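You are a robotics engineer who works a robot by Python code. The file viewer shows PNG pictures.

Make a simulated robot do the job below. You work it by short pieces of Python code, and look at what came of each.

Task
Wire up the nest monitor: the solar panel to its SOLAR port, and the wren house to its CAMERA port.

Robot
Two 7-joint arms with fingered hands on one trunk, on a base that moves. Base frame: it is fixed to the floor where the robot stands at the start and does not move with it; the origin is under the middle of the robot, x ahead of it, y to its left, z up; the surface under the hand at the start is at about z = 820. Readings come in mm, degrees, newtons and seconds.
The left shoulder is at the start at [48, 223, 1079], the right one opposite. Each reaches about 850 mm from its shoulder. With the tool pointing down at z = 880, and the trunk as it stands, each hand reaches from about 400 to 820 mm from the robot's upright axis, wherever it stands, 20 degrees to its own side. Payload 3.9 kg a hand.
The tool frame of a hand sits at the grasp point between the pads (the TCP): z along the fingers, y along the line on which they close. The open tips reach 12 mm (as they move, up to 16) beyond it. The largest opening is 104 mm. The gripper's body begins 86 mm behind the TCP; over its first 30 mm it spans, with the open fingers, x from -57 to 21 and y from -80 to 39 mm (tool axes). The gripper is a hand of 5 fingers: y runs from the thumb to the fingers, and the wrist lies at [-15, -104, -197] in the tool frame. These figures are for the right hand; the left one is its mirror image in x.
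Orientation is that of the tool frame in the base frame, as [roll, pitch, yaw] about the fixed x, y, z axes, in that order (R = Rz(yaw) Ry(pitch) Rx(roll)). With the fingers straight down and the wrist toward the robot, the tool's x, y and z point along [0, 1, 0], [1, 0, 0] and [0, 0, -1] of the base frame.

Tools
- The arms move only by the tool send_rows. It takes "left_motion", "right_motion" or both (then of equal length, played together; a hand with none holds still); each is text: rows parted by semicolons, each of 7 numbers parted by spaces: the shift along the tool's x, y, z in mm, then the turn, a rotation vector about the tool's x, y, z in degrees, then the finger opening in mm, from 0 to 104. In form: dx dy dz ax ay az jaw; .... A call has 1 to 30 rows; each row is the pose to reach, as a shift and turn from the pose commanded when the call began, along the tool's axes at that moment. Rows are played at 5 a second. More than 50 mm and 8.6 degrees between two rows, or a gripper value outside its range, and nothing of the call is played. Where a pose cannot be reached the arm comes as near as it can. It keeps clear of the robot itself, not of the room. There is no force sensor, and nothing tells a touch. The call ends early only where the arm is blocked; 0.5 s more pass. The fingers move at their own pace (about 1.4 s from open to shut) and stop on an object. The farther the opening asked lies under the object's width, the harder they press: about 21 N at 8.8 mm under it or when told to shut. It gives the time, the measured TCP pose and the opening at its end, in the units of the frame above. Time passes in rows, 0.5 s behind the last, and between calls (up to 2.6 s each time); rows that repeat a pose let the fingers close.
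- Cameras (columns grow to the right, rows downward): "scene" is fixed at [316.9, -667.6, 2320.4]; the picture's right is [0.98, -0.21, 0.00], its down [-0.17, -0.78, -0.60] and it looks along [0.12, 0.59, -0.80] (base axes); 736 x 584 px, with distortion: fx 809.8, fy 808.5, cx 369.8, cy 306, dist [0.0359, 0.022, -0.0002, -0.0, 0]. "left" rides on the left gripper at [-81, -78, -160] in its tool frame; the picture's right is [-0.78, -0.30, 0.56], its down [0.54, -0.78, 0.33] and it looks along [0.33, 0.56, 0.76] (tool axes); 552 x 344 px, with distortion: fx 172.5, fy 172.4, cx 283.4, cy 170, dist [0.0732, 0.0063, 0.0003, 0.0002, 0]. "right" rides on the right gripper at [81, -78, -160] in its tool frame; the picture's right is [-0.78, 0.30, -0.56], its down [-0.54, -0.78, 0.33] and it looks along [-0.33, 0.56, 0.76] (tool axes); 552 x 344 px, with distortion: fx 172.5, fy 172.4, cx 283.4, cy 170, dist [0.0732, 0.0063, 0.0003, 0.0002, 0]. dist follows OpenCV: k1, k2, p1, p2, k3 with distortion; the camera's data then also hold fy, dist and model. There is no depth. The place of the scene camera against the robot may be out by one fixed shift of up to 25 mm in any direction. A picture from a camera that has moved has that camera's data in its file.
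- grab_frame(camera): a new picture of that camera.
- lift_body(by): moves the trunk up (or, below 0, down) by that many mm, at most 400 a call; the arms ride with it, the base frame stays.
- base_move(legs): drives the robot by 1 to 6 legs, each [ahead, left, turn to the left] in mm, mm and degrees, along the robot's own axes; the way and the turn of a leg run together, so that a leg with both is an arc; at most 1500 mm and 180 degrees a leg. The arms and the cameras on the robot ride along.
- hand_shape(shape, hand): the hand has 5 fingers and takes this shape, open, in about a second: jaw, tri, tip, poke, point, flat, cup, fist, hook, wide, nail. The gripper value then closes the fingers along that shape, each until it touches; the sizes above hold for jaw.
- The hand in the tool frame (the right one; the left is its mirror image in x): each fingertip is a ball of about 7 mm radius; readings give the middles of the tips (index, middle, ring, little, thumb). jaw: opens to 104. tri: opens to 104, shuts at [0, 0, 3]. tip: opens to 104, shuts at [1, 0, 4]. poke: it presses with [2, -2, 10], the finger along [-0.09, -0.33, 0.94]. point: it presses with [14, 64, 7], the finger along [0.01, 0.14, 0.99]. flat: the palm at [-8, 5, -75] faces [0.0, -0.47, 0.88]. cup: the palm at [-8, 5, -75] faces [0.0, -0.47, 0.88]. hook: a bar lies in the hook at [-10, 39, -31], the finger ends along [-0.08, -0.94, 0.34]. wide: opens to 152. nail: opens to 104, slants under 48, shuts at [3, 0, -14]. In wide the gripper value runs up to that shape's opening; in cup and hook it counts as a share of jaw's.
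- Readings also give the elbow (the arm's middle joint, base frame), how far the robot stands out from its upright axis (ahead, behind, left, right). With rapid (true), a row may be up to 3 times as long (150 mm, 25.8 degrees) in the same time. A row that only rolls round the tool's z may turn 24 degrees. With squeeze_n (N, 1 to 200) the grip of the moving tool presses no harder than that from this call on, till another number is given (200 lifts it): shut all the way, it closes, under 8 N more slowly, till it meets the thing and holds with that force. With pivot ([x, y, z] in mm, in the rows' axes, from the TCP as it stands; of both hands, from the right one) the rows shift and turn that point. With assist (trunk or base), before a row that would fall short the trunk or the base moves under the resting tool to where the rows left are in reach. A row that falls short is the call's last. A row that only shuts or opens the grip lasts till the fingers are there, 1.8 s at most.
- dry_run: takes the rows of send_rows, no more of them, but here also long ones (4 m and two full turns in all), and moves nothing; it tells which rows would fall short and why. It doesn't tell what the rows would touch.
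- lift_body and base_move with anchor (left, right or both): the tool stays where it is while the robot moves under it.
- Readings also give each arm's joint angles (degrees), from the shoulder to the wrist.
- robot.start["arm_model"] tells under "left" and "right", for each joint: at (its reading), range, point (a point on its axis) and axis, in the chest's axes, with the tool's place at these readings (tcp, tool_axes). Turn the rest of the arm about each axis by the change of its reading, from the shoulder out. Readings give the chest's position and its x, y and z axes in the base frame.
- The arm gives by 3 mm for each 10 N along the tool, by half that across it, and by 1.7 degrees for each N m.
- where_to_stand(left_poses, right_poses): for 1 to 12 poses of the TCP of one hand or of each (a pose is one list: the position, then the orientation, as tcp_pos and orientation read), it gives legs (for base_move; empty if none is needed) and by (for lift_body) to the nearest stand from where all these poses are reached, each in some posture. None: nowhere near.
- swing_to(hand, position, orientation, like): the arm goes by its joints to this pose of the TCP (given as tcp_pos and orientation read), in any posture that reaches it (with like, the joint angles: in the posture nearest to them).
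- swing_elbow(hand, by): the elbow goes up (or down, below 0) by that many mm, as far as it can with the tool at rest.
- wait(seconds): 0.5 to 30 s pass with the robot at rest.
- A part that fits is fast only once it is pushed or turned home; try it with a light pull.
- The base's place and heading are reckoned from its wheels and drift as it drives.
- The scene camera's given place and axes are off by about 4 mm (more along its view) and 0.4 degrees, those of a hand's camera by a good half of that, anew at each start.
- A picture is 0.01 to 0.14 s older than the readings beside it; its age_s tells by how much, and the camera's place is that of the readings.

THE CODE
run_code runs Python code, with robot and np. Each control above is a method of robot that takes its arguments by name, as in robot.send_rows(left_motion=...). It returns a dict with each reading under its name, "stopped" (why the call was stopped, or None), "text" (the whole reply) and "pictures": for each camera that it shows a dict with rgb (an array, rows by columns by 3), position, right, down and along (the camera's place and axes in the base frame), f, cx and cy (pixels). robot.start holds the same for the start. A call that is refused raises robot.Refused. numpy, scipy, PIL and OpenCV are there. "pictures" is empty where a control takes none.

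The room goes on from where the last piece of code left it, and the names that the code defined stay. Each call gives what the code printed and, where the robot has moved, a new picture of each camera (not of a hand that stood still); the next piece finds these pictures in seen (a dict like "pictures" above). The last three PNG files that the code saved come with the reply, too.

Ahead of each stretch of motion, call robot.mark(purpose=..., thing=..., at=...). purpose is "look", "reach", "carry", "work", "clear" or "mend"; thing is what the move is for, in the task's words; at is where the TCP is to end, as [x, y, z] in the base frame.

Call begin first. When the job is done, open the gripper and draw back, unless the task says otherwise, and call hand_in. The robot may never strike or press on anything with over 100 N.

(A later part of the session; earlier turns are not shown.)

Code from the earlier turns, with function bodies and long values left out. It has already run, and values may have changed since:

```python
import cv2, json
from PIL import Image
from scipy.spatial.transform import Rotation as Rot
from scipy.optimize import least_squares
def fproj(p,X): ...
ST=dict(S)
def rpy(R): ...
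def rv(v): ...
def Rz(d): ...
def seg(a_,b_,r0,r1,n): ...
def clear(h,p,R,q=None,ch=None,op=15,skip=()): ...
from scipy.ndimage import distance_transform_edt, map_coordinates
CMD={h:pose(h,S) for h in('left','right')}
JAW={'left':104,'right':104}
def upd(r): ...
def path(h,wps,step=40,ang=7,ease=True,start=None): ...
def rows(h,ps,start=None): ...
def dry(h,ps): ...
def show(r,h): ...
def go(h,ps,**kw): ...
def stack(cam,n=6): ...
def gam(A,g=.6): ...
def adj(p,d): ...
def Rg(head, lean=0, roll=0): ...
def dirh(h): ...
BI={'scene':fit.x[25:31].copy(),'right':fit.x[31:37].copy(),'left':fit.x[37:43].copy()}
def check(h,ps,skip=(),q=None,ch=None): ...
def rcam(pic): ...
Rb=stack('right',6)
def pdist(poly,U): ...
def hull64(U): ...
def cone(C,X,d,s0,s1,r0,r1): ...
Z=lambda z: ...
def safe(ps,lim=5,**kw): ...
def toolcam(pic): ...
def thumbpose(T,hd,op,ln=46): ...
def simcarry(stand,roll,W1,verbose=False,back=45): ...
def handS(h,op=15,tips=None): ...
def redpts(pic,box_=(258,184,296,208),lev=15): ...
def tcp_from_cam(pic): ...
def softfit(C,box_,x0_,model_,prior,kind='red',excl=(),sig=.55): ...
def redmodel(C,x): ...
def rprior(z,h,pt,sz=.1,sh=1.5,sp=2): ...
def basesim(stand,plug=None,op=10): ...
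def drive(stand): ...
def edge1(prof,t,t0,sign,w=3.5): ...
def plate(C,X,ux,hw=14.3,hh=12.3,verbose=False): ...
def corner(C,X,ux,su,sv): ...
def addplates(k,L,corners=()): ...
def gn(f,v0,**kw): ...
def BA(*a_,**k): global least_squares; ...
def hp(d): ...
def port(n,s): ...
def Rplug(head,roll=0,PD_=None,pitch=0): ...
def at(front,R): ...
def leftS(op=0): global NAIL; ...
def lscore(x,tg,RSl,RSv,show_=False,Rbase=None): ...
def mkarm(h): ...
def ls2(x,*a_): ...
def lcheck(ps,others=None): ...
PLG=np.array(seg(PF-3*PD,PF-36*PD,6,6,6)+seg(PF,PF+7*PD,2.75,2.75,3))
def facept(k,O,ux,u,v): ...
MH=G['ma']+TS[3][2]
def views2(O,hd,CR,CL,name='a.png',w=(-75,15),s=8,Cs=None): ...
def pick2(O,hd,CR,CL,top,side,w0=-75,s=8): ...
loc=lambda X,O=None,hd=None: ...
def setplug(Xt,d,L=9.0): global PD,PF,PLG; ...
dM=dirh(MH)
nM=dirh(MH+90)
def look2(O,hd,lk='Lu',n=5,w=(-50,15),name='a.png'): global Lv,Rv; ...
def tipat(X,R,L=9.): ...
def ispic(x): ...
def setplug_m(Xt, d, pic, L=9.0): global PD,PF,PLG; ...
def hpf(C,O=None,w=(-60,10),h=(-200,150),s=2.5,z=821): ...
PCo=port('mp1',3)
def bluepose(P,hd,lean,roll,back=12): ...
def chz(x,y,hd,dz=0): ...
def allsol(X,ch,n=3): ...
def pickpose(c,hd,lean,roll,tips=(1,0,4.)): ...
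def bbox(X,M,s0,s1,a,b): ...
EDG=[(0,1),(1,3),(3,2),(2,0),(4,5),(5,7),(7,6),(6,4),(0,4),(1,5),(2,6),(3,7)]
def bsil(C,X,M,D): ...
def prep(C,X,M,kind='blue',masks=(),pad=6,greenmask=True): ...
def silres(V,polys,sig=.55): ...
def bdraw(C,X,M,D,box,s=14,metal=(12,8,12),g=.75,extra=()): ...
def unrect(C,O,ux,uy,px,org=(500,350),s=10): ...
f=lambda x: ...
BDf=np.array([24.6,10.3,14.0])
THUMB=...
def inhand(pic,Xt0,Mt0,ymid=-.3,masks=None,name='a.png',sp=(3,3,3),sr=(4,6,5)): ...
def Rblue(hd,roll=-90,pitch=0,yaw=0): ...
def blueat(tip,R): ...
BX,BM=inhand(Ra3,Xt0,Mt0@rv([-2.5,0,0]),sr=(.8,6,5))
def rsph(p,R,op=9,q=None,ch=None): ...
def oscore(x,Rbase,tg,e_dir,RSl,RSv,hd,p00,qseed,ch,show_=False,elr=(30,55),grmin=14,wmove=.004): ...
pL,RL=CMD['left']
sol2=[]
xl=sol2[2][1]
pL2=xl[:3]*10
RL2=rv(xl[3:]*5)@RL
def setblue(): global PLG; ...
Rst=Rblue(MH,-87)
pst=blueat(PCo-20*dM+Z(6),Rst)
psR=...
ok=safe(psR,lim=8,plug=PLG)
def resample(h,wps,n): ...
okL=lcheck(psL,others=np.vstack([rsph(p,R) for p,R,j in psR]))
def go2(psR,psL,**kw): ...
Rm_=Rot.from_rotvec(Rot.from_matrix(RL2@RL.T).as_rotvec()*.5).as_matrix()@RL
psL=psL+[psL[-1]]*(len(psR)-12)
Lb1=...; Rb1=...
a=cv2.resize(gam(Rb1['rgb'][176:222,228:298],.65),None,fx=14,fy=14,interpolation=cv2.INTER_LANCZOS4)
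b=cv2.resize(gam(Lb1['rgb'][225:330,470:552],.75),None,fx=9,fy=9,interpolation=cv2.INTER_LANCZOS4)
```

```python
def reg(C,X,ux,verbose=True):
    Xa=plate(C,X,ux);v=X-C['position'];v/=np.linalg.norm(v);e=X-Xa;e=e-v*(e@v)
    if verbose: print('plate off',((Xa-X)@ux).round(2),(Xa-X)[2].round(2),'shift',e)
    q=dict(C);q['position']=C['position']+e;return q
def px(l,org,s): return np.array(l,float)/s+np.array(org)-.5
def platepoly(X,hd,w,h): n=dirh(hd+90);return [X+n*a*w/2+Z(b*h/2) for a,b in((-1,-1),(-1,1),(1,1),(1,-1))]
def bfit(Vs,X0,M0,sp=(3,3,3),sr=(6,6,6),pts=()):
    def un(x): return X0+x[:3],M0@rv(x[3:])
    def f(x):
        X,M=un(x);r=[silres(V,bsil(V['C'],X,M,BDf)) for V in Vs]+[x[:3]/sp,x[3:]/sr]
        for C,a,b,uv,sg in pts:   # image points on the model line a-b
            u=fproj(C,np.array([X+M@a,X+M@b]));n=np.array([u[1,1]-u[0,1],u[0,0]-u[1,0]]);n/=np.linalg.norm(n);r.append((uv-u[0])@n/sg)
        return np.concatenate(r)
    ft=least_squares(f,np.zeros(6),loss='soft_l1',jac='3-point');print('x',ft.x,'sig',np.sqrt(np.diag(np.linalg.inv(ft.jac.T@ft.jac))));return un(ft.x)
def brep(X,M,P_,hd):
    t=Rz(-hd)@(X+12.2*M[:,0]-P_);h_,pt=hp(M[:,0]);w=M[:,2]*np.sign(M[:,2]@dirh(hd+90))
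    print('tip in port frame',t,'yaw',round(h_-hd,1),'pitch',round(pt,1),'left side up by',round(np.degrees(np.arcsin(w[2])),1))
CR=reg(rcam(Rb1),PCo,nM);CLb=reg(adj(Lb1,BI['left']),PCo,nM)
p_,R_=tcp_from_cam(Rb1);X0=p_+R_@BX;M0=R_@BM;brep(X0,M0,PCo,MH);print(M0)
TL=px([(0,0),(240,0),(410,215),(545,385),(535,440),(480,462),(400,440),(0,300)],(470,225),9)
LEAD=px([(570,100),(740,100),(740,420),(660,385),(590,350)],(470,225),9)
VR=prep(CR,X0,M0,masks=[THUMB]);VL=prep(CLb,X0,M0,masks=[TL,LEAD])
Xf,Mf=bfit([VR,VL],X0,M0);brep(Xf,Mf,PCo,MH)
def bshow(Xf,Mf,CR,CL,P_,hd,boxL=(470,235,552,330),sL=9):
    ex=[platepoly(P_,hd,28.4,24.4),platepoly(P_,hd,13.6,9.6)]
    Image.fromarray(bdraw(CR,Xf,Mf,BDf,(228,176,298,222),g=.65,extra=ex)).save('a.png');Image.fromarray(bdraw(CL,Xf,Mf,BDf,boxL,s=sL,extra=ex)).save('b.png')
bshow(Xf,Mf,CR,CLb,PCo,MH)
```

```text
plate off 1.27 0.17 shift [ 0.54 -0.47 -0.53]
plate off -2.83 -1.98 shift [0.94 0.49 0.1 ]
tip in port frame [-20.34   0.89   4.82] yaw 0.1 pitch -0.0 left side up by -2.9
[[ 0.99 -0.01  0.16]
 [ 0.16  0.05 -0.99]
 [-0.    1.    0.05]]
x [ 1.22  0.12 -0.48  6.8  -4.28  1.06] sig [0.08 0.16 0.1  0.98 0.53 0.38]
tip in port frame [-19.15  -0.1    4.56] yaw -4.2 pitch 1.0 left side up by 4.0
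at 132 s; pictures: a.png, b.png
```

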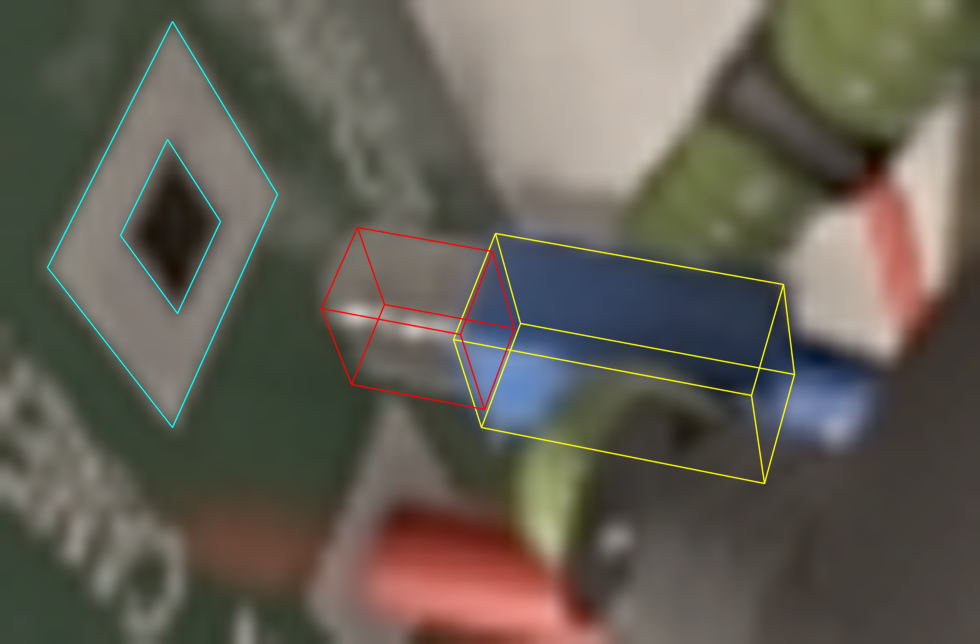

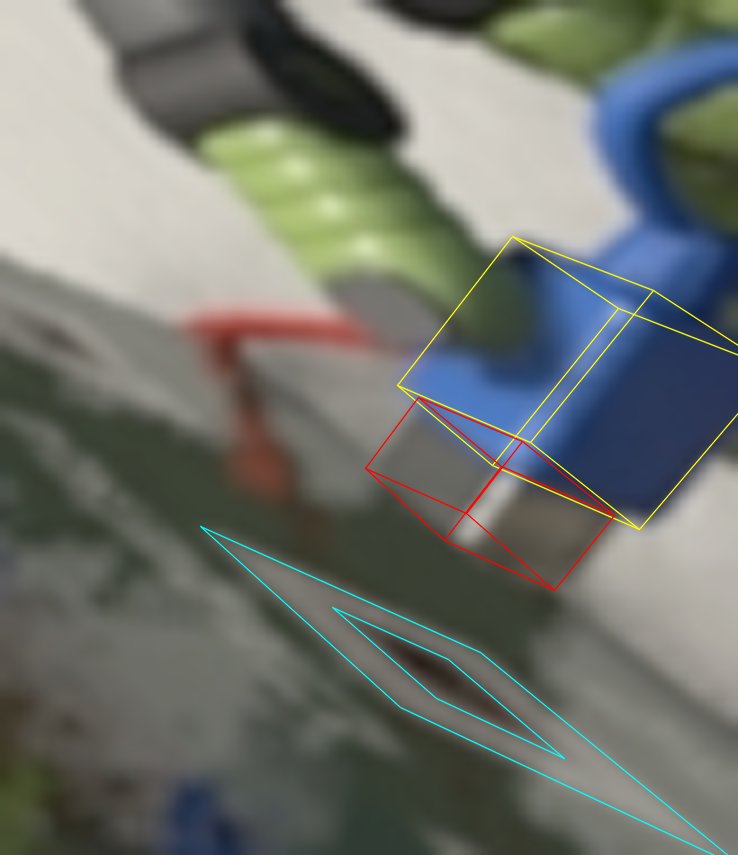

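```python
FN={0:(0,-1),1:(0,1),2:(1,-1),3:(1,1),4:(2,-1),5:(2,1)}
def vfaces(i): return {0 if i<4 else 1,2 if (i//2)%2==0 else 3,4 if i%2==0 else 5}
def edges(C,X,M,D):
    out=[]
    for part,(s0,s1,a,b) in enumerate(((-D[0],0,D[1],D[2]),(0,D[3],D[4],D[5]))):
        Pn=bbox(X,M,s0,s1,a,b);c=Pn.mean(0);hf=[(s1-s0)/2,a/2,b/2]
        vis={k:(C['position']-(c+M[:,ax]*sg*hf[ax]))@(M[:,ax]*sg)>0 for k,(ax,sg) in FN.items()}
        for i,j in EDG:
            fs=vfaces(i)&vfaces(j);nv=sum(vis[k] for k in fs)
            if nv==0: continue
            if part==1 and (0 in fs or nv==2): continue
            out.append((part,i,j,nv))
    return out
def epts(X,M,D,e,ts):
    part,i,j,nv=e;s0,s1,a,b=((-D[0],0,D[1],D[2]),(0,D[3],D[4],D[5]))[part];Pn=bbox(X,M,s0,s1,a,b);return Pn[i]+(Pn[j]-Pn[i])*ts[:,None]
def efit(Cs,masks,X0,M0,D0,sD=.5,sp=(3,3,3),sr=(6,6,6),W=2.2,iters=3,useMetal=True,clip=None):
    x=np.zeros(12);un=lambda x:(X0+x[:3],M0@rv(x[3:6]),D0+x[6:])
    for it in range(iters):
        X,M,D=un(x);obs=[]
        for C,mk in zip(Cs,masks):
            img=(C['rgb'].astype(float)/255)**1.3;body=hull64(fproj(C,bbox(X,M,-D[0],0,D[1],D[2])));rel=cone(C,X,M[:,0],-D[0]-12,-D[0],3.3,4.3)
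            for e in edges(C,X,M,D):
                if e[0]==1 and not useMetal: continue
                u=fproj(C,epts(X,M,D,e,np.array([0,1.])));L=np.linalg.norm(u[1]-u[0]);n=np.array([u[1,1]-u[0,1],u[0,0]-u[1,0]])/L;tdir=(u[1]-u[0])/L
                if L<4: continue
                for t in np.linspace(.22,.78,max(1,int(L*.56/1.6))+1):
                    P3=epts(X,M,D,e,np.array([t]));u0=fproj(C,P3)[0]
                    if clip is not None and (P3[0]-clip[0])@clip[1]>-1.5: continue
                    if not(3<u0[0]<C['rgb'].shape[1]-4 and 3<u0[1]<C['rgb'].shape[0]-4): continue
                    if any(cv2.pointPolygonTest(np.float32(m),(float(u0[0]),float(u0[1])),True)>-1.8 for m in mk): continue
                    if e[0]==1 and pdist(body,u0[None])[0]<1.5: continue
                    if e[0]==0 and pdist(rel,u0[None])[0]<1.2: continue
                    w_=W*(1 if it==0 else .7)*max(1,np.linalg.norm((u0-[C['cx'],C['cy']])/C['f']))
                    s=np.linspace(-w_,w_,33);pr=np.mean([np.stack([map_coordinates(img[...,k],[(u0[1]+tt*tdir[1]+s*n[1]),(u0[0]+tt*tdir[0]+s*n[0])],order=3,prefilter=False) for k in range(3)],1) for tt in(-.7,0,.7)],0)
                    g=np.linalg.norm(np.gradient(pr,s,axis=0),axis=1);k=g.argmax()
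                    if k in(0,32) or g[k]<.012: continue
                    wt=np.clip(g-g[k]*.7,0,None);obs.append((C,e,t,u0+n*(wt@s/wt.sum()),n,.3 if e[0]==0 and e[3]==1 else .45))
        def f(x):
            X,M,D=un(x);return np.r_[[(fproj(C,epts(X,M,D,e,np.array([t])))[0]-uv)@n/sg for C,e,t,uv,n,sg in obs],x[:3]/sp,x[3:6]/sr,x[6:]/sD]
        ft=least_squares(f,x,loss='soft_l1');x=ft.x
    print(len(obs),'rms',np.sqrt(np.mean(ft.fun[:len(obs)]**2)).round(2),'x',x[:6],'D',un(x)[2],'sig',np.sqrt(np.diag(np.linalg.inv(ft.jac.T@ft.jac)))[:6]);return (*un(x),obs)
def eshow(X,M,D,obs,Cs,boxes,P_,hd,names=('a.png','b.png','c.png')):
    ex=[platepoly(P_,hd,28.4,24.4),platepoly(P_,hd,13.6,9.6)]
    for C,bx,nm in zip(Cs,boxes,names):
        s=int(min(14,900/(bx[2]-bx[0]),900/(bx[3]-bx[1])));A=bdraw(C,X,M,D,bx,s=s,metal=D[3:],g=.68,extra=ex)
        for o in obs:
            if o[0] is C: cv2.circle(A,tuple(map(int,((o[3]-bx[:2]+.5)*s).round())),2,(255,0,255),-1)
        Image.fromarray(A).save(nm)
D0=np.array([25,10.6,14.6,12.2,8,12.])
Xe,Me,De,obs=efit([CR,CLb],[[THUMB],[TL,LEAD]],Xf,Mf,D0,sD=.7);brep(Xe,Me,PCo,MH)
eshow(Xe,Me,De,obs,[CR,CLb],[(228,176,298,222),(470,235,552,330)],PCo,MH)
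```

```text
73 rms 0.95 x [-0.1  -0.13 -0.71 -4.17 -0.1  -0.1 ] D [25.26 10.13 14.3  12.05  7.54 12.31] sig [0.14 0.15 0.12 1.15 0.73 0.67]
tip in port frame [-19.27  -0.23   3.83] yaw -4.3 pitch 0.9 left side up by -0.2
at 132 s; pictures: a.png, b.png
```

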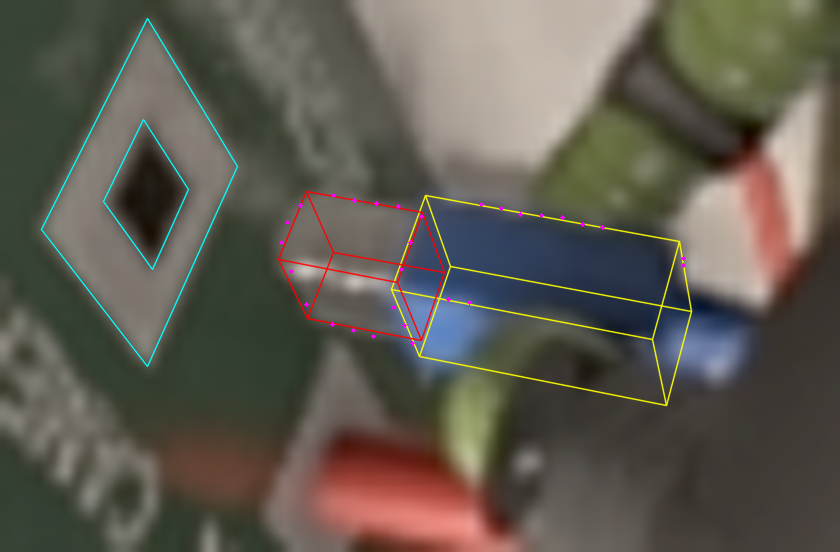

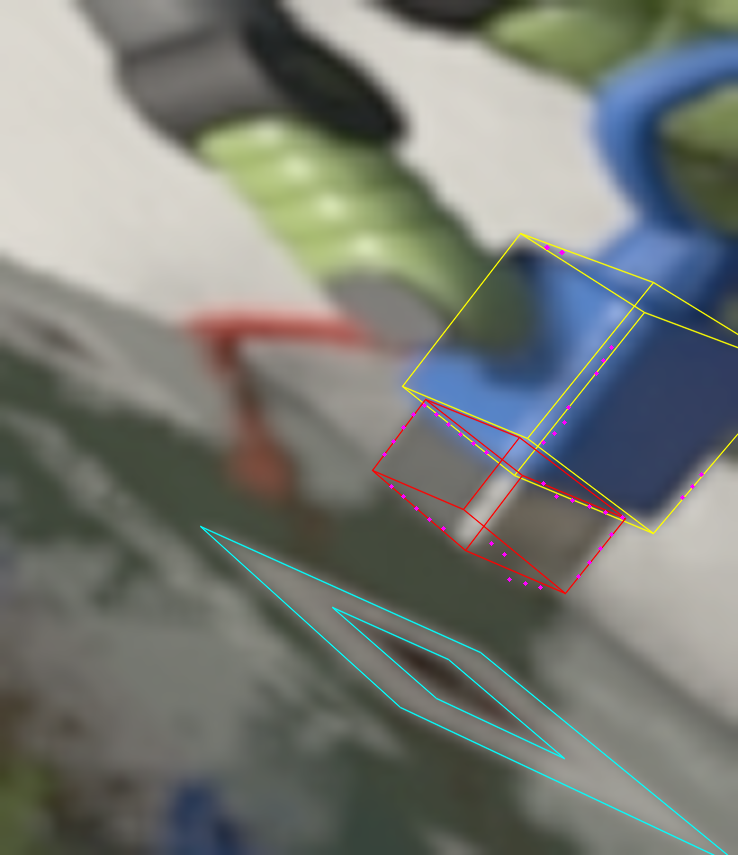

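```python
def setB(X,M):
    global BX,BM
    p,R=CMD['right'];BX=R.T@(X-p);BM=R.T@M;setblue()
setB(Xe,Me)
Rin=Rblue(MH,-89)
pin=blueat(PCo+12.2*dM,Rin);s=handS('right',9);X=pin+s[:,:3]@Rin.T;h_=X[:,2]-s[:,3]-820.9;o=np.argsort(h_)[:6]
print(pin,rpy(Rin),[(int(i),round(h_[i],1),X[i,0].round()) for i in o],clear('right',pin,Rin,op=9,skip=('table',)))
ps=path('right',[(blueat(PCo-9*dM+Z(.6),Rin),Rin,0),(blueat(PCo-2.5*dM,Rin),Rin,0)],step=7,ang=3)
if safe(ps,lim=5):
    robot.mark(purpose='work',thing='blue plug into the CAMERA port of the monitor',at=[float(v) for v in pin])
    r=go('right',ps)
    Rb2=stack('right',10);Lb2=stack('left',12);print(ST['right_fingertips'])
    Image.fromarray(cv2.resize(gam(Lb2['rgb'][235:330,470:552],.7),None,fx=9,fy=9,interpolation=cv2.INTER_LANCZOS4)).save('b.png')
    Image.fromarray(cv2.resize(gam(Rb2['rgb'][150:222,228:318],.65),None,fx=11,fy=11,interpolation=cv2.INTER_LANCZOS4)).save('a.png')
```

```text
[461.41 331.15 866.13] [-92.93   2.01 -31.79] [(3, np.float64(8.9), np.float64(447.0)), (4, np.float64(8.9), np.float64(447.0)), (5, np.float64(11.9), np.float64(442.0)), (2, np.float64(14.8), np.float64(452.0)), (6, np.float64(14.8), np.float64(436.0)), (19, np.float64(16.5), np.float64(433.0))] {'mon': (10, 8)}
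clearances {'ik': (0, 0), 'mon': (25, 3)} end q [ 15.  69. -50.  99. 117. -27. 112.]
t 133.6 stopped: None tcp [447.1, 329.2, 865.1] [-93.0, 2.1, -31.8] open 10.5 q [15.3, 69.1, -49.6, 98.4, 116.8, -26.9, 111.6] elbow [99.9, 51.8, 1129.2]
  meas-cmd [ 0.19  0.44 -1.03] [-0.01  0.11 -0.01]
[[0.9, 10.5, 4.3], [-7.8, -2.0, -59.2], [-25.1, -3.6, -66.4], [-36.9, -5.0, -70.0], [0.6, -11.2, 2.3]]
at 134 s; pictures: scene, right, b.png, a.png
```

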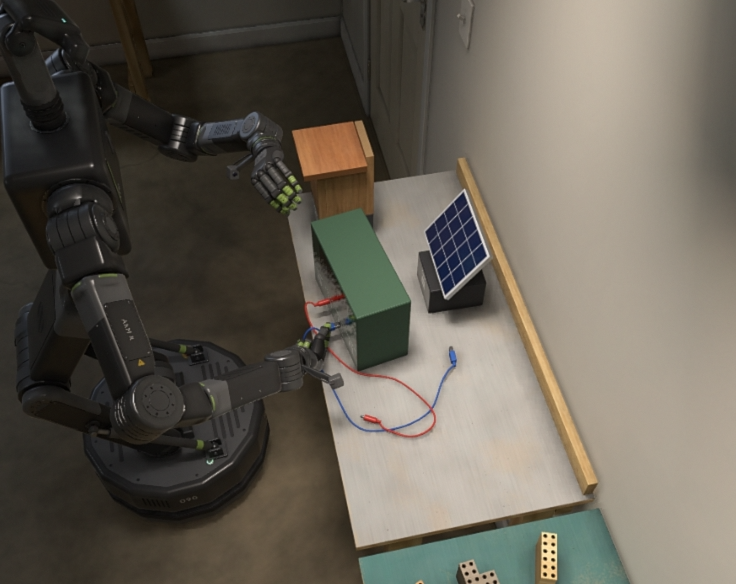

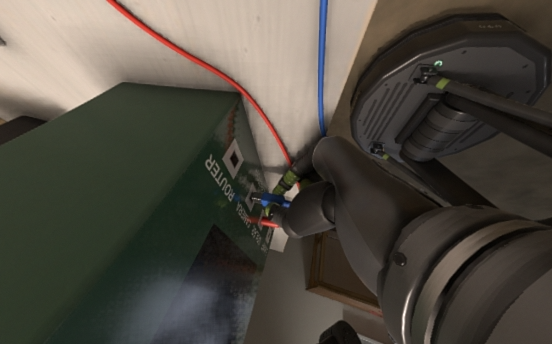

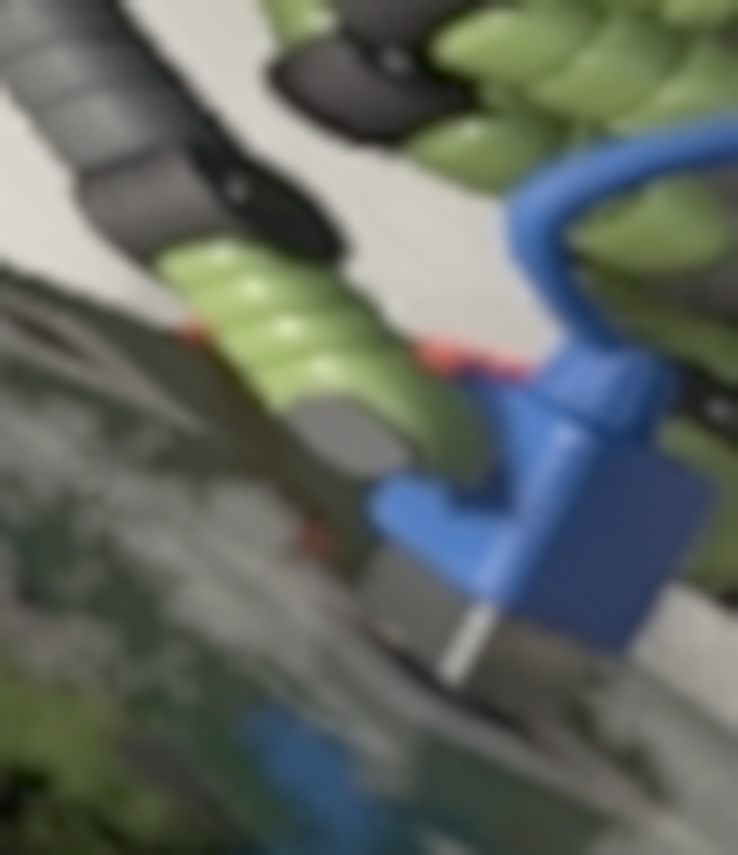

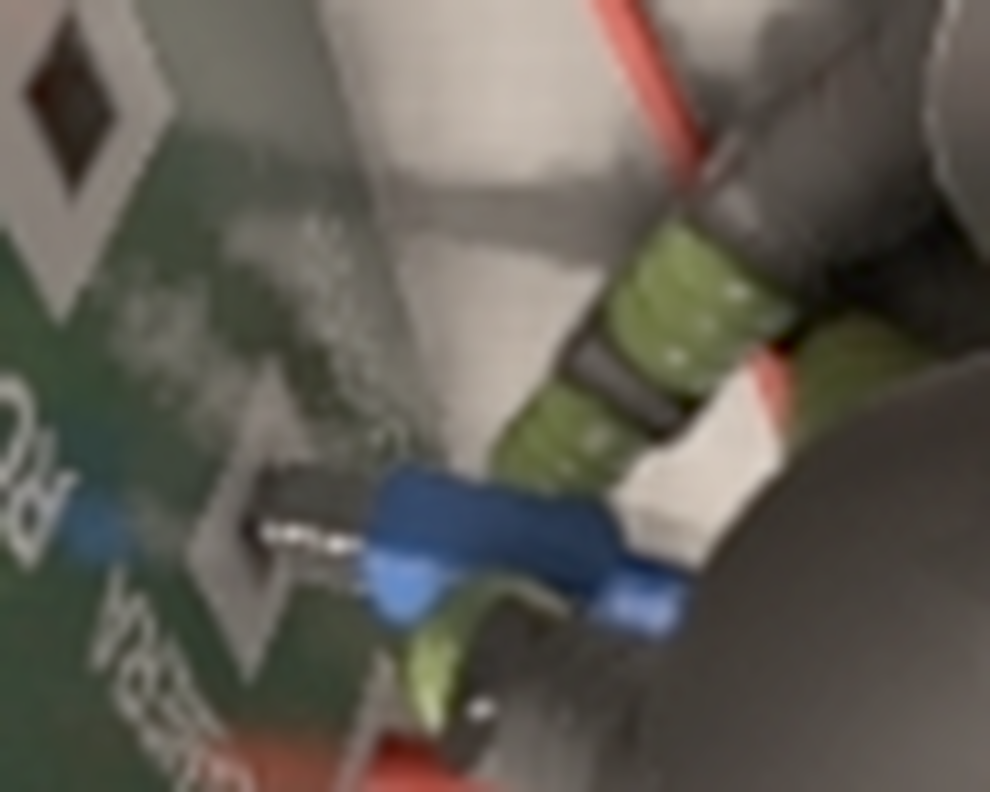

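```python
def regE(C,plates,hd,masks=(),iters=3,sp=1.2,sr=.12):
    img=(C['rgb'].astype(float)/255)**1.3;x=np.zeros(6);cam_=lambda x:adj(C,x)
    for it in range(iters):
        Cc=cam_(x);obs=[]
        for P_ in plates:
            pl=np.array(platepoly(P_,hd,28.4,24.4))
            for i in range(4):
                a,b=pl[i],pl[(i+1)%4];u=fproj(Cc,np.array([a,b]));L=np.linalg.norm(u[1]-u[0]);td=(u[1]-u[0])/L;n=np.array([td[1],-td[0]])
                if (fproj(Cc,P_[None])[0]-u[0])@n<0: n=-n
                for t in np.linspace(.15,.85,max(2,int(L*.7/1.5))):
                    P3=a+(b-a)*t;u0=fproj(Cc,P3[None])[0]
                    if not(3<u0[0]<548 and 3<u0[1]<340) or any(cv2.pointPolygonTest(np.float32(m),(float(u0[0]),float(u0[1])),True)>-1.5 for m in masks): continue
                    w_=2.6 if it==0 else 1.5;s=np.linspace(-w_,w_,33);pr=np.mean([map_coordinates(img[...,0],[u0[1]+tt*td[1]+s*n[1],u0[0]+tt*td[0]+s*n[0]],order=3,prefilter=False) for tt in(-.7,0,.7)],0)
                    g=np.gradient(pr,s);k=g.argmax()
                    if k in(0,32) or g[k]<.012: continue
                    wt=np.clip(g-g[k]*.7,0,None);obs.append((P3,u0+n*(wt@s/wt.sum()),n))
        P3=np.array([o[0] for o in obs]);UV=np.array([o[1] for o in obs]);NN=np.array([o[2] for o in obs])
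        ft=least_squares(lambda x:np.r_[((fproj(cam_(x),P3)-UV)*NN).sum(1)/.35,x[:3]/sp,x[3:]/sr],x,loss='soft_l1');x=ft.x
    print('reg',len(obs),x,np.sqrt(np.mean(ft.fun[:-6]**2)).round(2));return cam_(x)
p0,R0=CMD['right'];X0=p0+R0@BX;M0=R0@BM
PRo=port('mp0',3)
c0=rcam(Rb2);pm=[hull64(fproj(c0,np.vstack([bbox(X0,M0,-25,0,11,15),bbox(X0,M0,0,12,8,12)])))]
CR2=regE(c0,[PRo,PCo],MH,masks=pm+[THUMB])
CL2=dict(CLb);CL2['rgb']=Lb2['rgb']
TL2=px([(0,0),(200,0),(350,240),(470,350),(505,440),(490,500),(440,500),(370,480),(0,300)],(470,235),9)
LEAD2=px([(490,100),(740,100),(740,330),(640,370),(560,350)],(470,235),9)
Xe,Me,De2,obs=efit([CR2,CL2],[[THUMB],[TL2,LEAD2]],X0,M0,De,sD=.15,sr=(2,2,2),clip=(PCo-2*dM,dM));brep(Xe,Me,PCo,MH)
eshow(Xe,Me,De2,obs,[CR2,CL2],[(228,176,298,222),(470,245,552,335)],PCo,MH)
```

```text
reg 64 [ 0.29 -0.99 -1.   -0.02 -0.03  0.  ] 0.28
63 rms 1.09 x [ 0.96 -0.54 -0.46 -0.63  0.74 -0.43] D [25.77 10.04 14.29 12.05  7.74 12.4 ] sig [0.14 0.17 0.11 0.87 0.69 0.53]
tip in port frame [-1.65 -0.53 -0.55] yaw 0.7 pitch -0.4 left side up by -1.6
at 134 s; pictures: a.png, b.png
```

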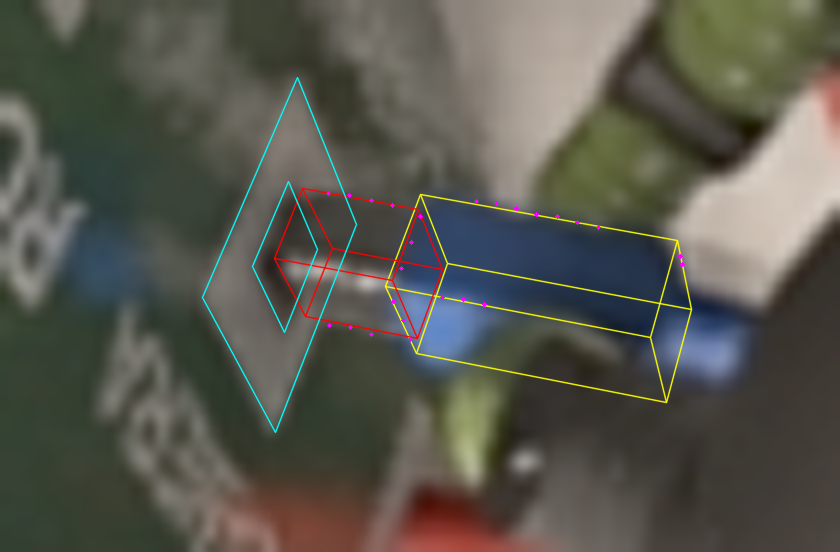

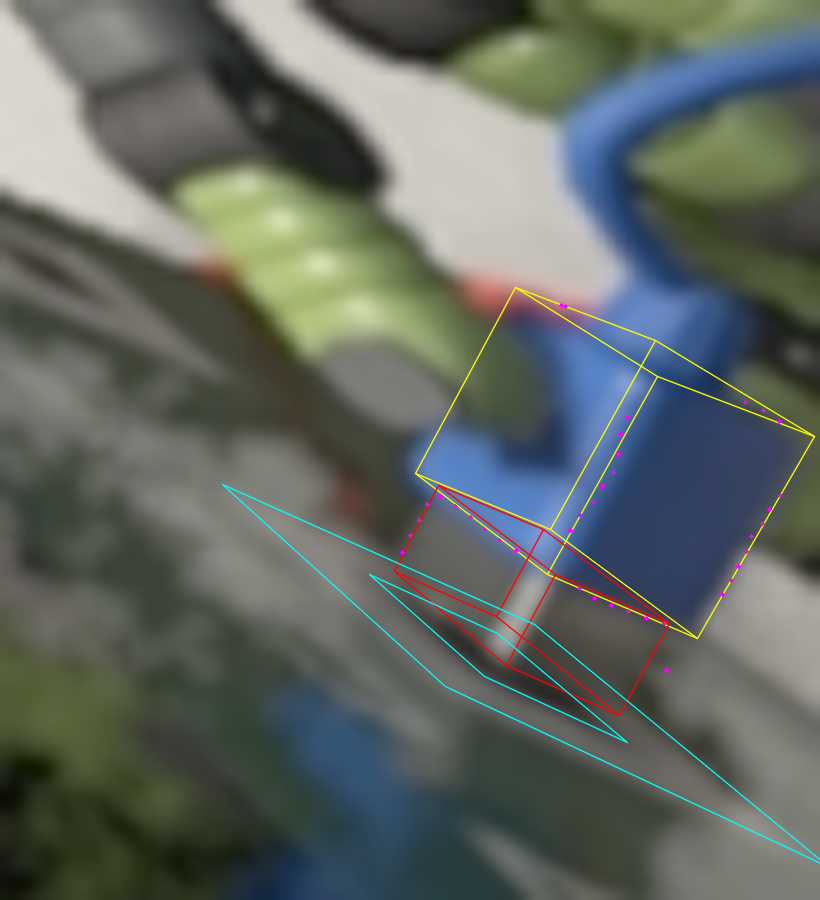

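```python
p0,R0=CMD['right'];off=.4*nM+Z(.4)
ps=[(p0+off+s*dM,R0,0) for s in(1.2,3.2,5.5,8)]
def bmeas(CLref,P_,hd,plates,mL,boxL,name=None,shift=0,sr=(3,3,3)):
    global Rb,Lb,Xe,Me
    Rb=stack('right',8);Lb=stack('left',10);c0=rcam(Rb);p,R=tcp_from_cam(Rb);X0=p+R@BX-shift*dirh(hd);M0=R@BM
    print('cam-cmd',Rz(-hd)@(p-CMD['right'][0]),ST['right_fingertips'][0],ST['right_fingertips'][4])
    pm=[hull64(fproj(c0,np.vstack([bbox(X0,M0,-25,0,11,15),bbox(X0,M0,0,max(1,min(12,(P_-X0)@dirh(hd))),8,12)])))]
    CR_=regE(c0,plates,hd,masks=pm+[THUMB]);CL_=dict(CLref);CL_['rgb']=Lb['rgb']
    Xe,Me,D_,obs=efit([CR_,CL_],[[THUMB],mL(X0)],X0,M0,De,sD=.05,sr=sr,clip=(P_,dirh(hd)));brep(Xe,Me,P_,hd)
    eshow(Xe,Me,D_,obs,[CR_,CL_],[(228,176,298,222),boxL],P_,hd)
setB(Xe,Me);Xref=Xe.copy()
mL=lambda X0:[m+(fproj(CL2,X0[None]-15*dM)-fproj(CL2,Xref[None]-15*dM))[0] for m in(TL2,LEAD2)]
if safe(ps,lim=5):
    r=go('right',ps)
    bmeas(CL2,PCo,MH,[PRo,PCo],mL,(470,250,552,340))
```

```text
clearances {'mon': (17, 3), 'ik': (0, 0)} end q [ 17.  68. -50.  98. 116. -28. 113.]
t 134.8 stopped: None tcp [453.1, 329.3, 864.4] [-93.1, 2.3, -31.8] open 9.9 q [16.6, 68.2, -49.9, 97.3, 116.0, -27.9, 112.3] elbow [107.3, 54.1, 1125.6]
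  meas-cmd [-1.64 -1.16 -2.13] [ 0.01  0.33 -0.  ]
cam-cmd [-1.23 -0.91 -2.2 ] [5.0, 11.1, 4.0] [0.1, -8.6, 2.5]
reg 61 [ 0.13 -0.96 -1.33  0.   -0.01  0.  ] 0.34
59 rms 1.66 x [-1.98  0.99  1.55  0.34  4.25  4.41] D [25.28 10.12 14.3  12.05  7.54 12.3 ] sig [0.14 0.21 0.14 0.88 0.9  0.73]
tip in port frame [ 3.25  1.16 -0.03] yaw 5.1 pitch 3.6 left side up by -1.6
at 135 s; pictures: scene, right, a.png, b.png
```

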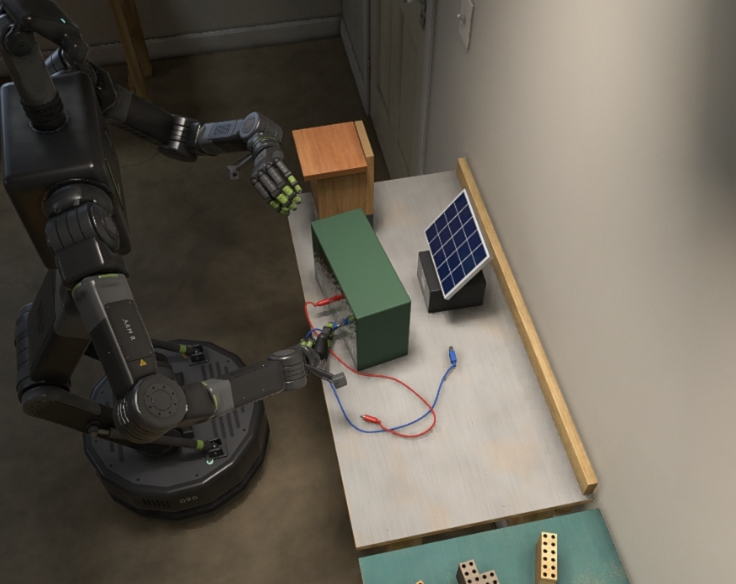

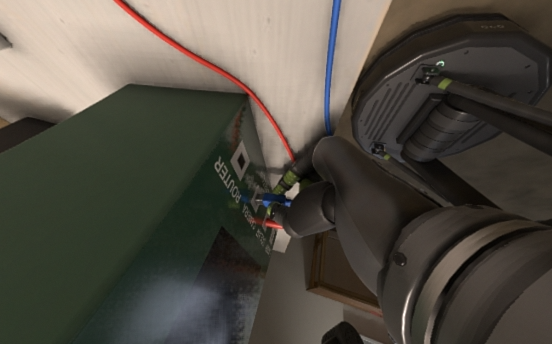

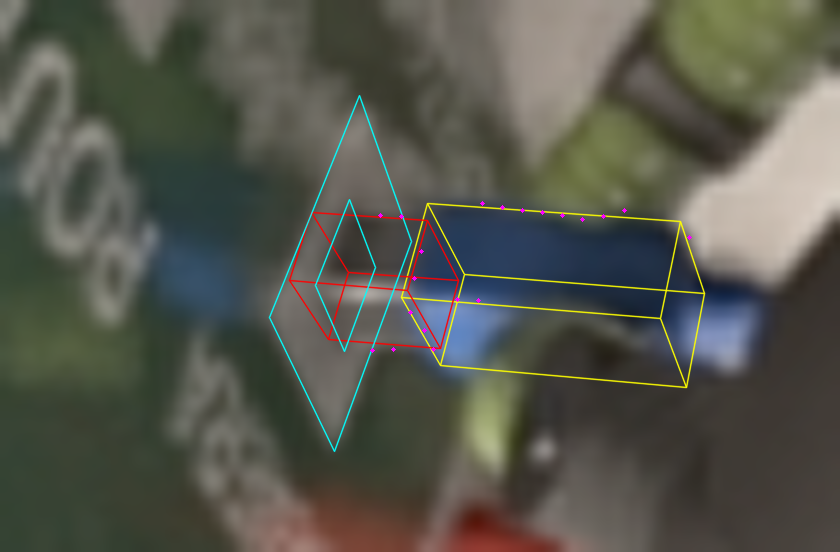

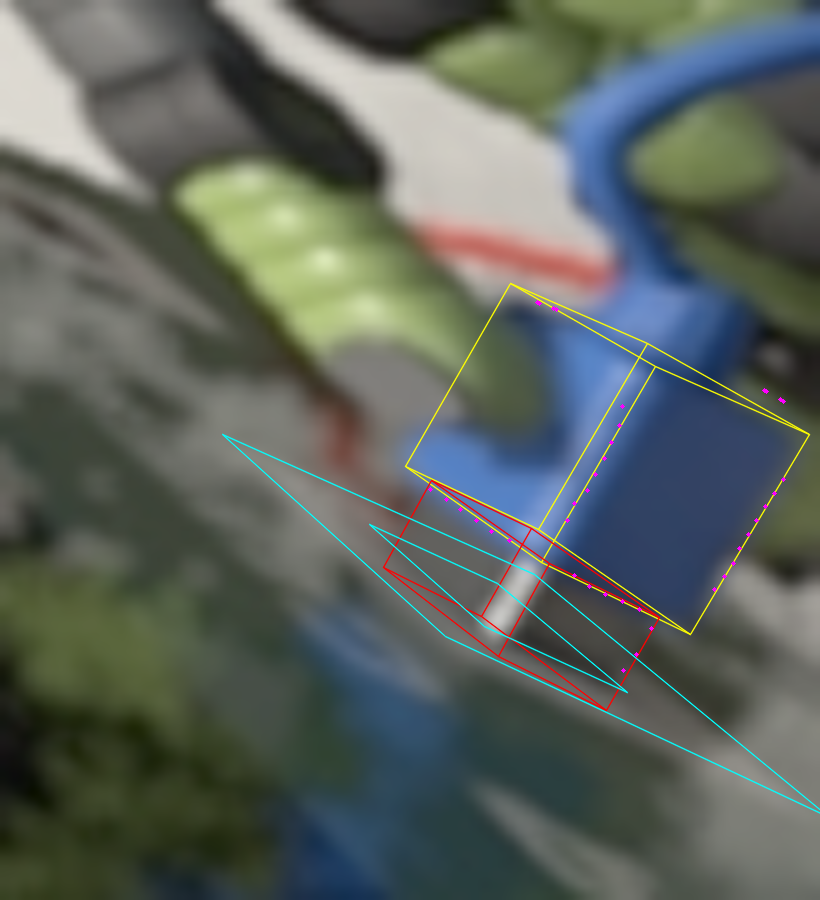

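```python
p0,R0=CMD['right']
ps=[(p0+s*dM+min(1,s/3)*(1.1*nM+Z(1.4)),R0,0) for s in(2,4.5,7)]
if safe(ps,lim=5):
    r=go('right',ps)
    bmeas(CL2,PCo,MH,[PRo,PCo],mL,(470,250,552,340),shift=2.5,sr=(3,5,5))
```

```text
clearances {'mon': (10, 2), 'ik': (0, 0)} end q [ 19.  67. -51.  96. 114. -29. 114.]
t 136.2 stopped: None tcp [458.3, 331.3, 866.2] [-93.2, 2.3, -31.8] open 9.3 q [17.9, 67.6, -50.4, 96.7, 114.8, -28.6, 113.8] elbow [110.7, 55.6, 1123.6]
  meas-cmd [-3.17 -1.38 -1.73] [-0.08  0.39 -0.  ]
cam-cmd [-3.84 -0.6  -2.25] [1.1, 11.1, 4.4] [-0.5, -8.4, 1.8]
reg 62 [ 0.25 -1.22 -0.97 -0.03 -0.02 -0.  ] 0.29
55 rms 1.82 x [ 0.58  0.65  0.45 -0.23  2.25  2.71] D [25.31 10.13 14.3  12.05  7.55 12.31] sig [0.16 0.31 0.21 0.91 1.21 0.98]
tip in port frame [ 7.63  1.45 -0.23] yaw 3.1 pitch 1.8 left side up by -1.9
at 136 s; pictures: scene, right, a.png, b.png
```

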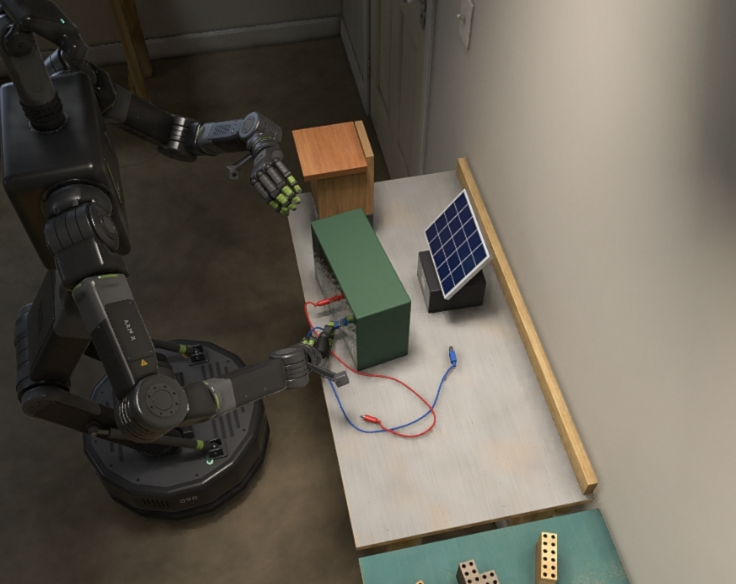

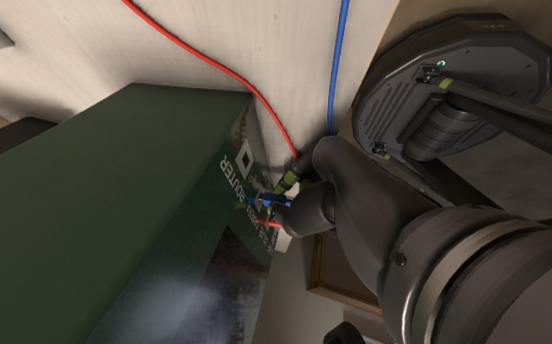

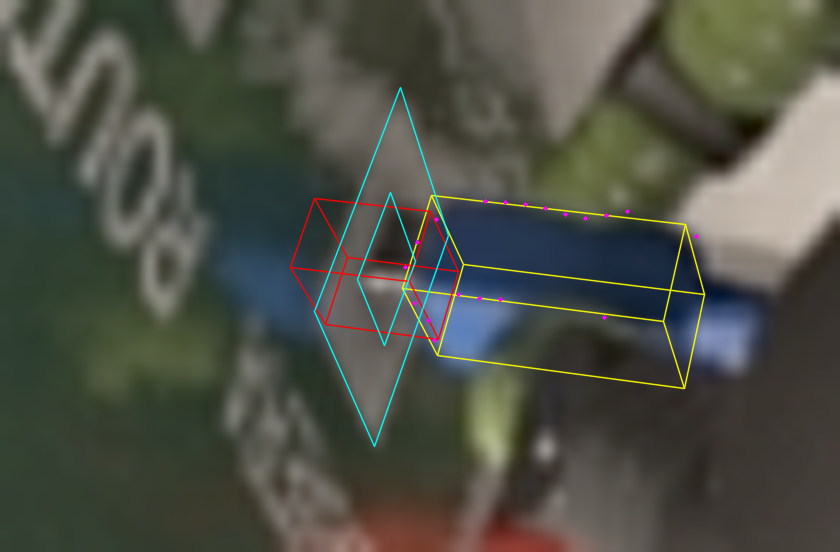

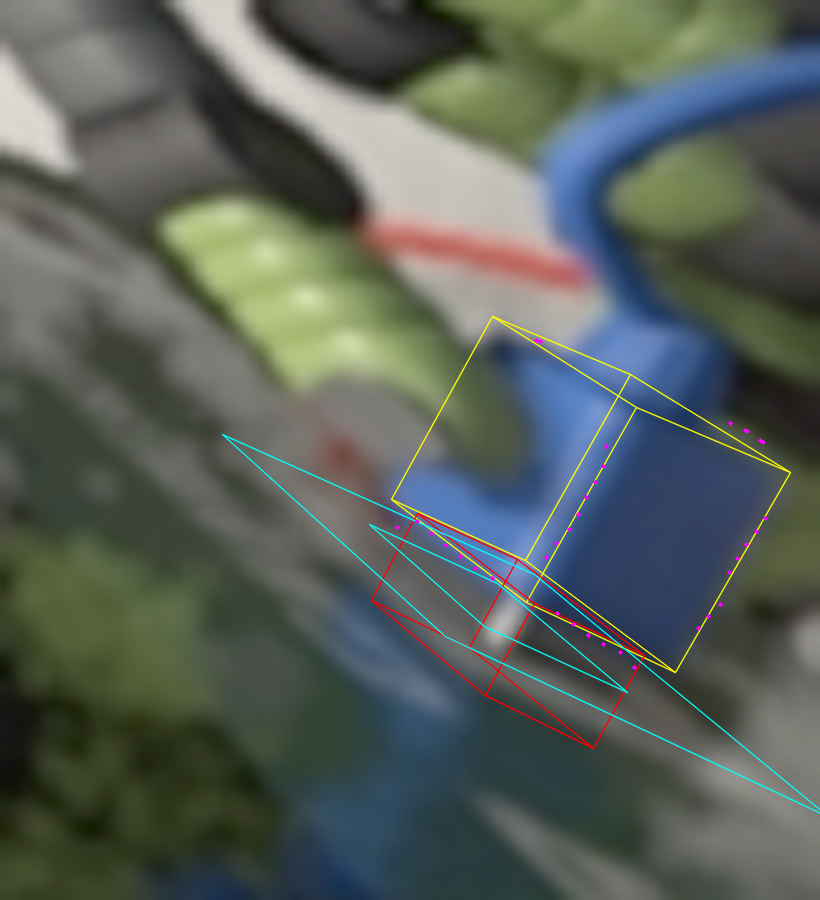

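```python
p0,R0=CMD['right']
ps=[(p0+s*dM+min(1,s/5)*(.4*nM+Z(.8)),R0,0) for s in(2.5,5.2,7.5)]
print(dry('right',ps)[:30])
r=go('right',ps)
bmeas(CL2,PCo,MH,[PRo],mL,(470,250,552,340),shift=2.5,sr=(3,5,5))
```

```text
every row is in reach
right fi
t 137.0 stopped: None tcp [460.8, 331.8, 866.2] [-93.3, 2.4, -31.5] open 9.3 q [18.7, 67.0, -50.5, 95.9, 114.5, -29.5, 114.1] elbow [112.4, 58.9, 1122.2]
  meas-cmd [-8.   -2.5  -2.53] [-0.11  0.52  0.3 ]
cam-cmd [-6.03 -1.24 -2.6 ] [1.1, 11.1, 4.4] [-2.0, -9.1, 2.4]
reg 41 [ 0.25 -1.41 -1.51 -0.02 -0.06  0.01] 0.24
37 rms 1.75 x [-1.12  1.16  0.14  1.28  3.26  2.22] D [25.27 10.13 14.29 12.05  7.54 12.31] sig [0.2  0.35 0.24 1.12 1.41 1.12]
tip in port frame [11.34  2.23 -0.2 ] yaw 4.2 pitch 1.3 left side up by -0.3
at 137 s; pictures: scene, right, a.png, b.png
```

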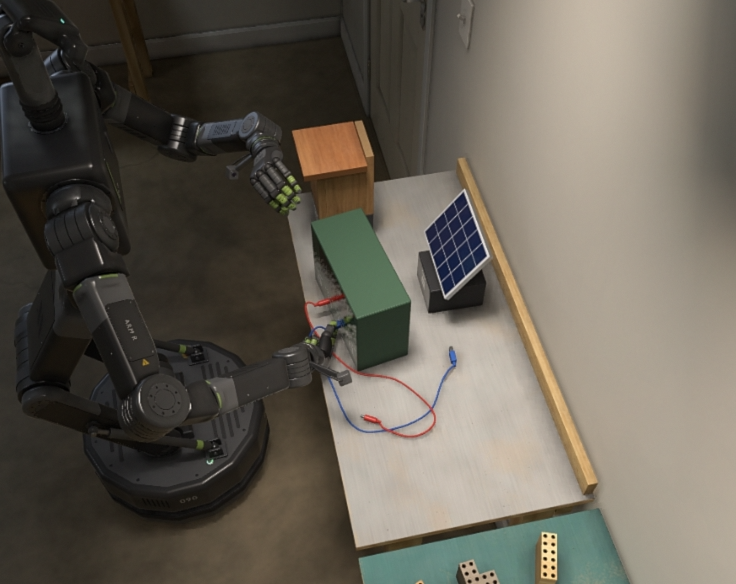

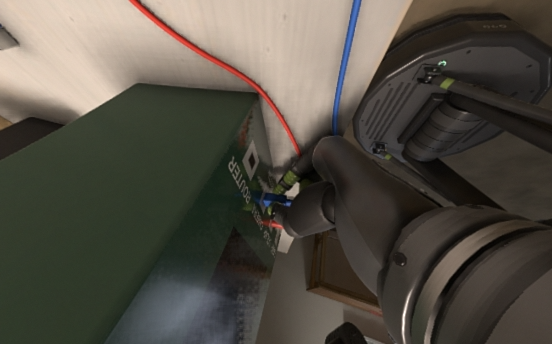

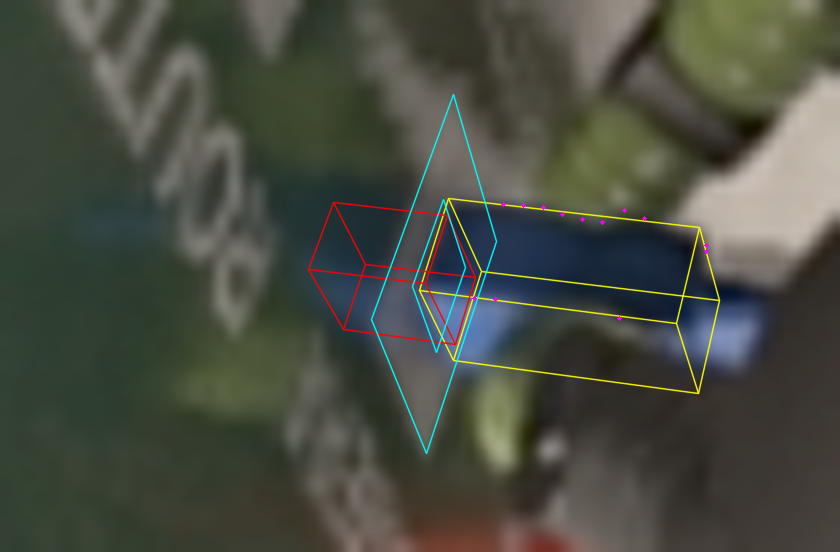

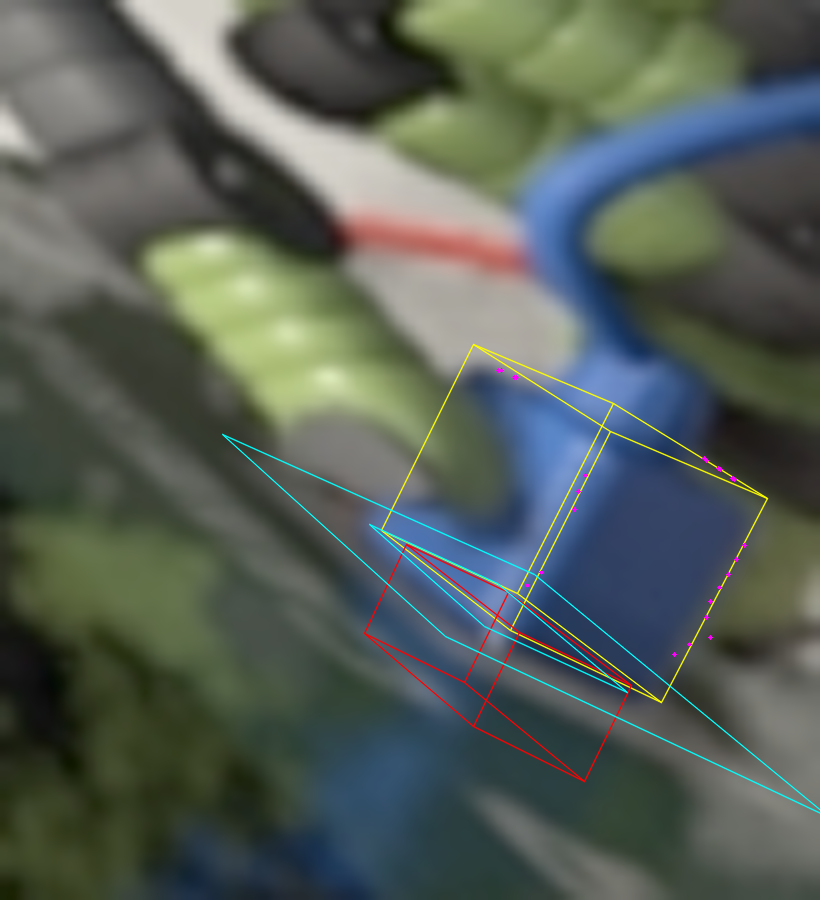

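```python
p0,R0=CMD['right'];Lb_prev=Lb
ps=[(p0+2.2*dM+.3*nM+Z(.3),R0,0)]
r=go('right',ps)
Lb=stack('left',10)
def lz(pics,box,s=11,g=.7): return np.hstack([cv2.resize(gam(p['rgb'][box[1]:box[3],box[0]:box[2]],g),None,fx=s,fy=s,interpolation=cv2.INTER_LANCZOS4) for p in pics])
A=np.ascontiguousarray(lz([Lb_prev,Lb],(500,280,552,330)))
for o in(0,572):
    for u in range(0,572,110):
        for v in range(0,550,110): cv2.drawMarker(A,(o+u,v),(255,255,0),cv2.MARKER_CROSS,9,1)
Image.fromarray(A).save('a.png')
q_=robot.grab_frame(camera='right')['pictures']['right'];print(Rz(-MH)@(tcp_from_cam(q_)[0]-CMD['right'][0]),ST['right_fingertips'])
```

```text
t 138.1 stopped: None tcp [463.2, 333.9, 865.7] [-93.4, 2.4, -31.7] open 9.3 q [19.3, 66.6, -50.7, 95.6, 114.0, -29.8, 114.5] elbow [111.5, 60.6, 1119.2]
  meas-cmd [-7.72 -1.05 -3.33] [-0.2   0.58  0.11]
[-7.73 -1.11 -4.14] [[1.1, 11.1, 4.4], [-7.8, -2.0, -59.2], [-25.1, -3.6, -66.4], [-36.9, -5.0, -70.0], [-2.0, -9.1, 2.4]]
at 138 s; pictures: scene, a.png
```

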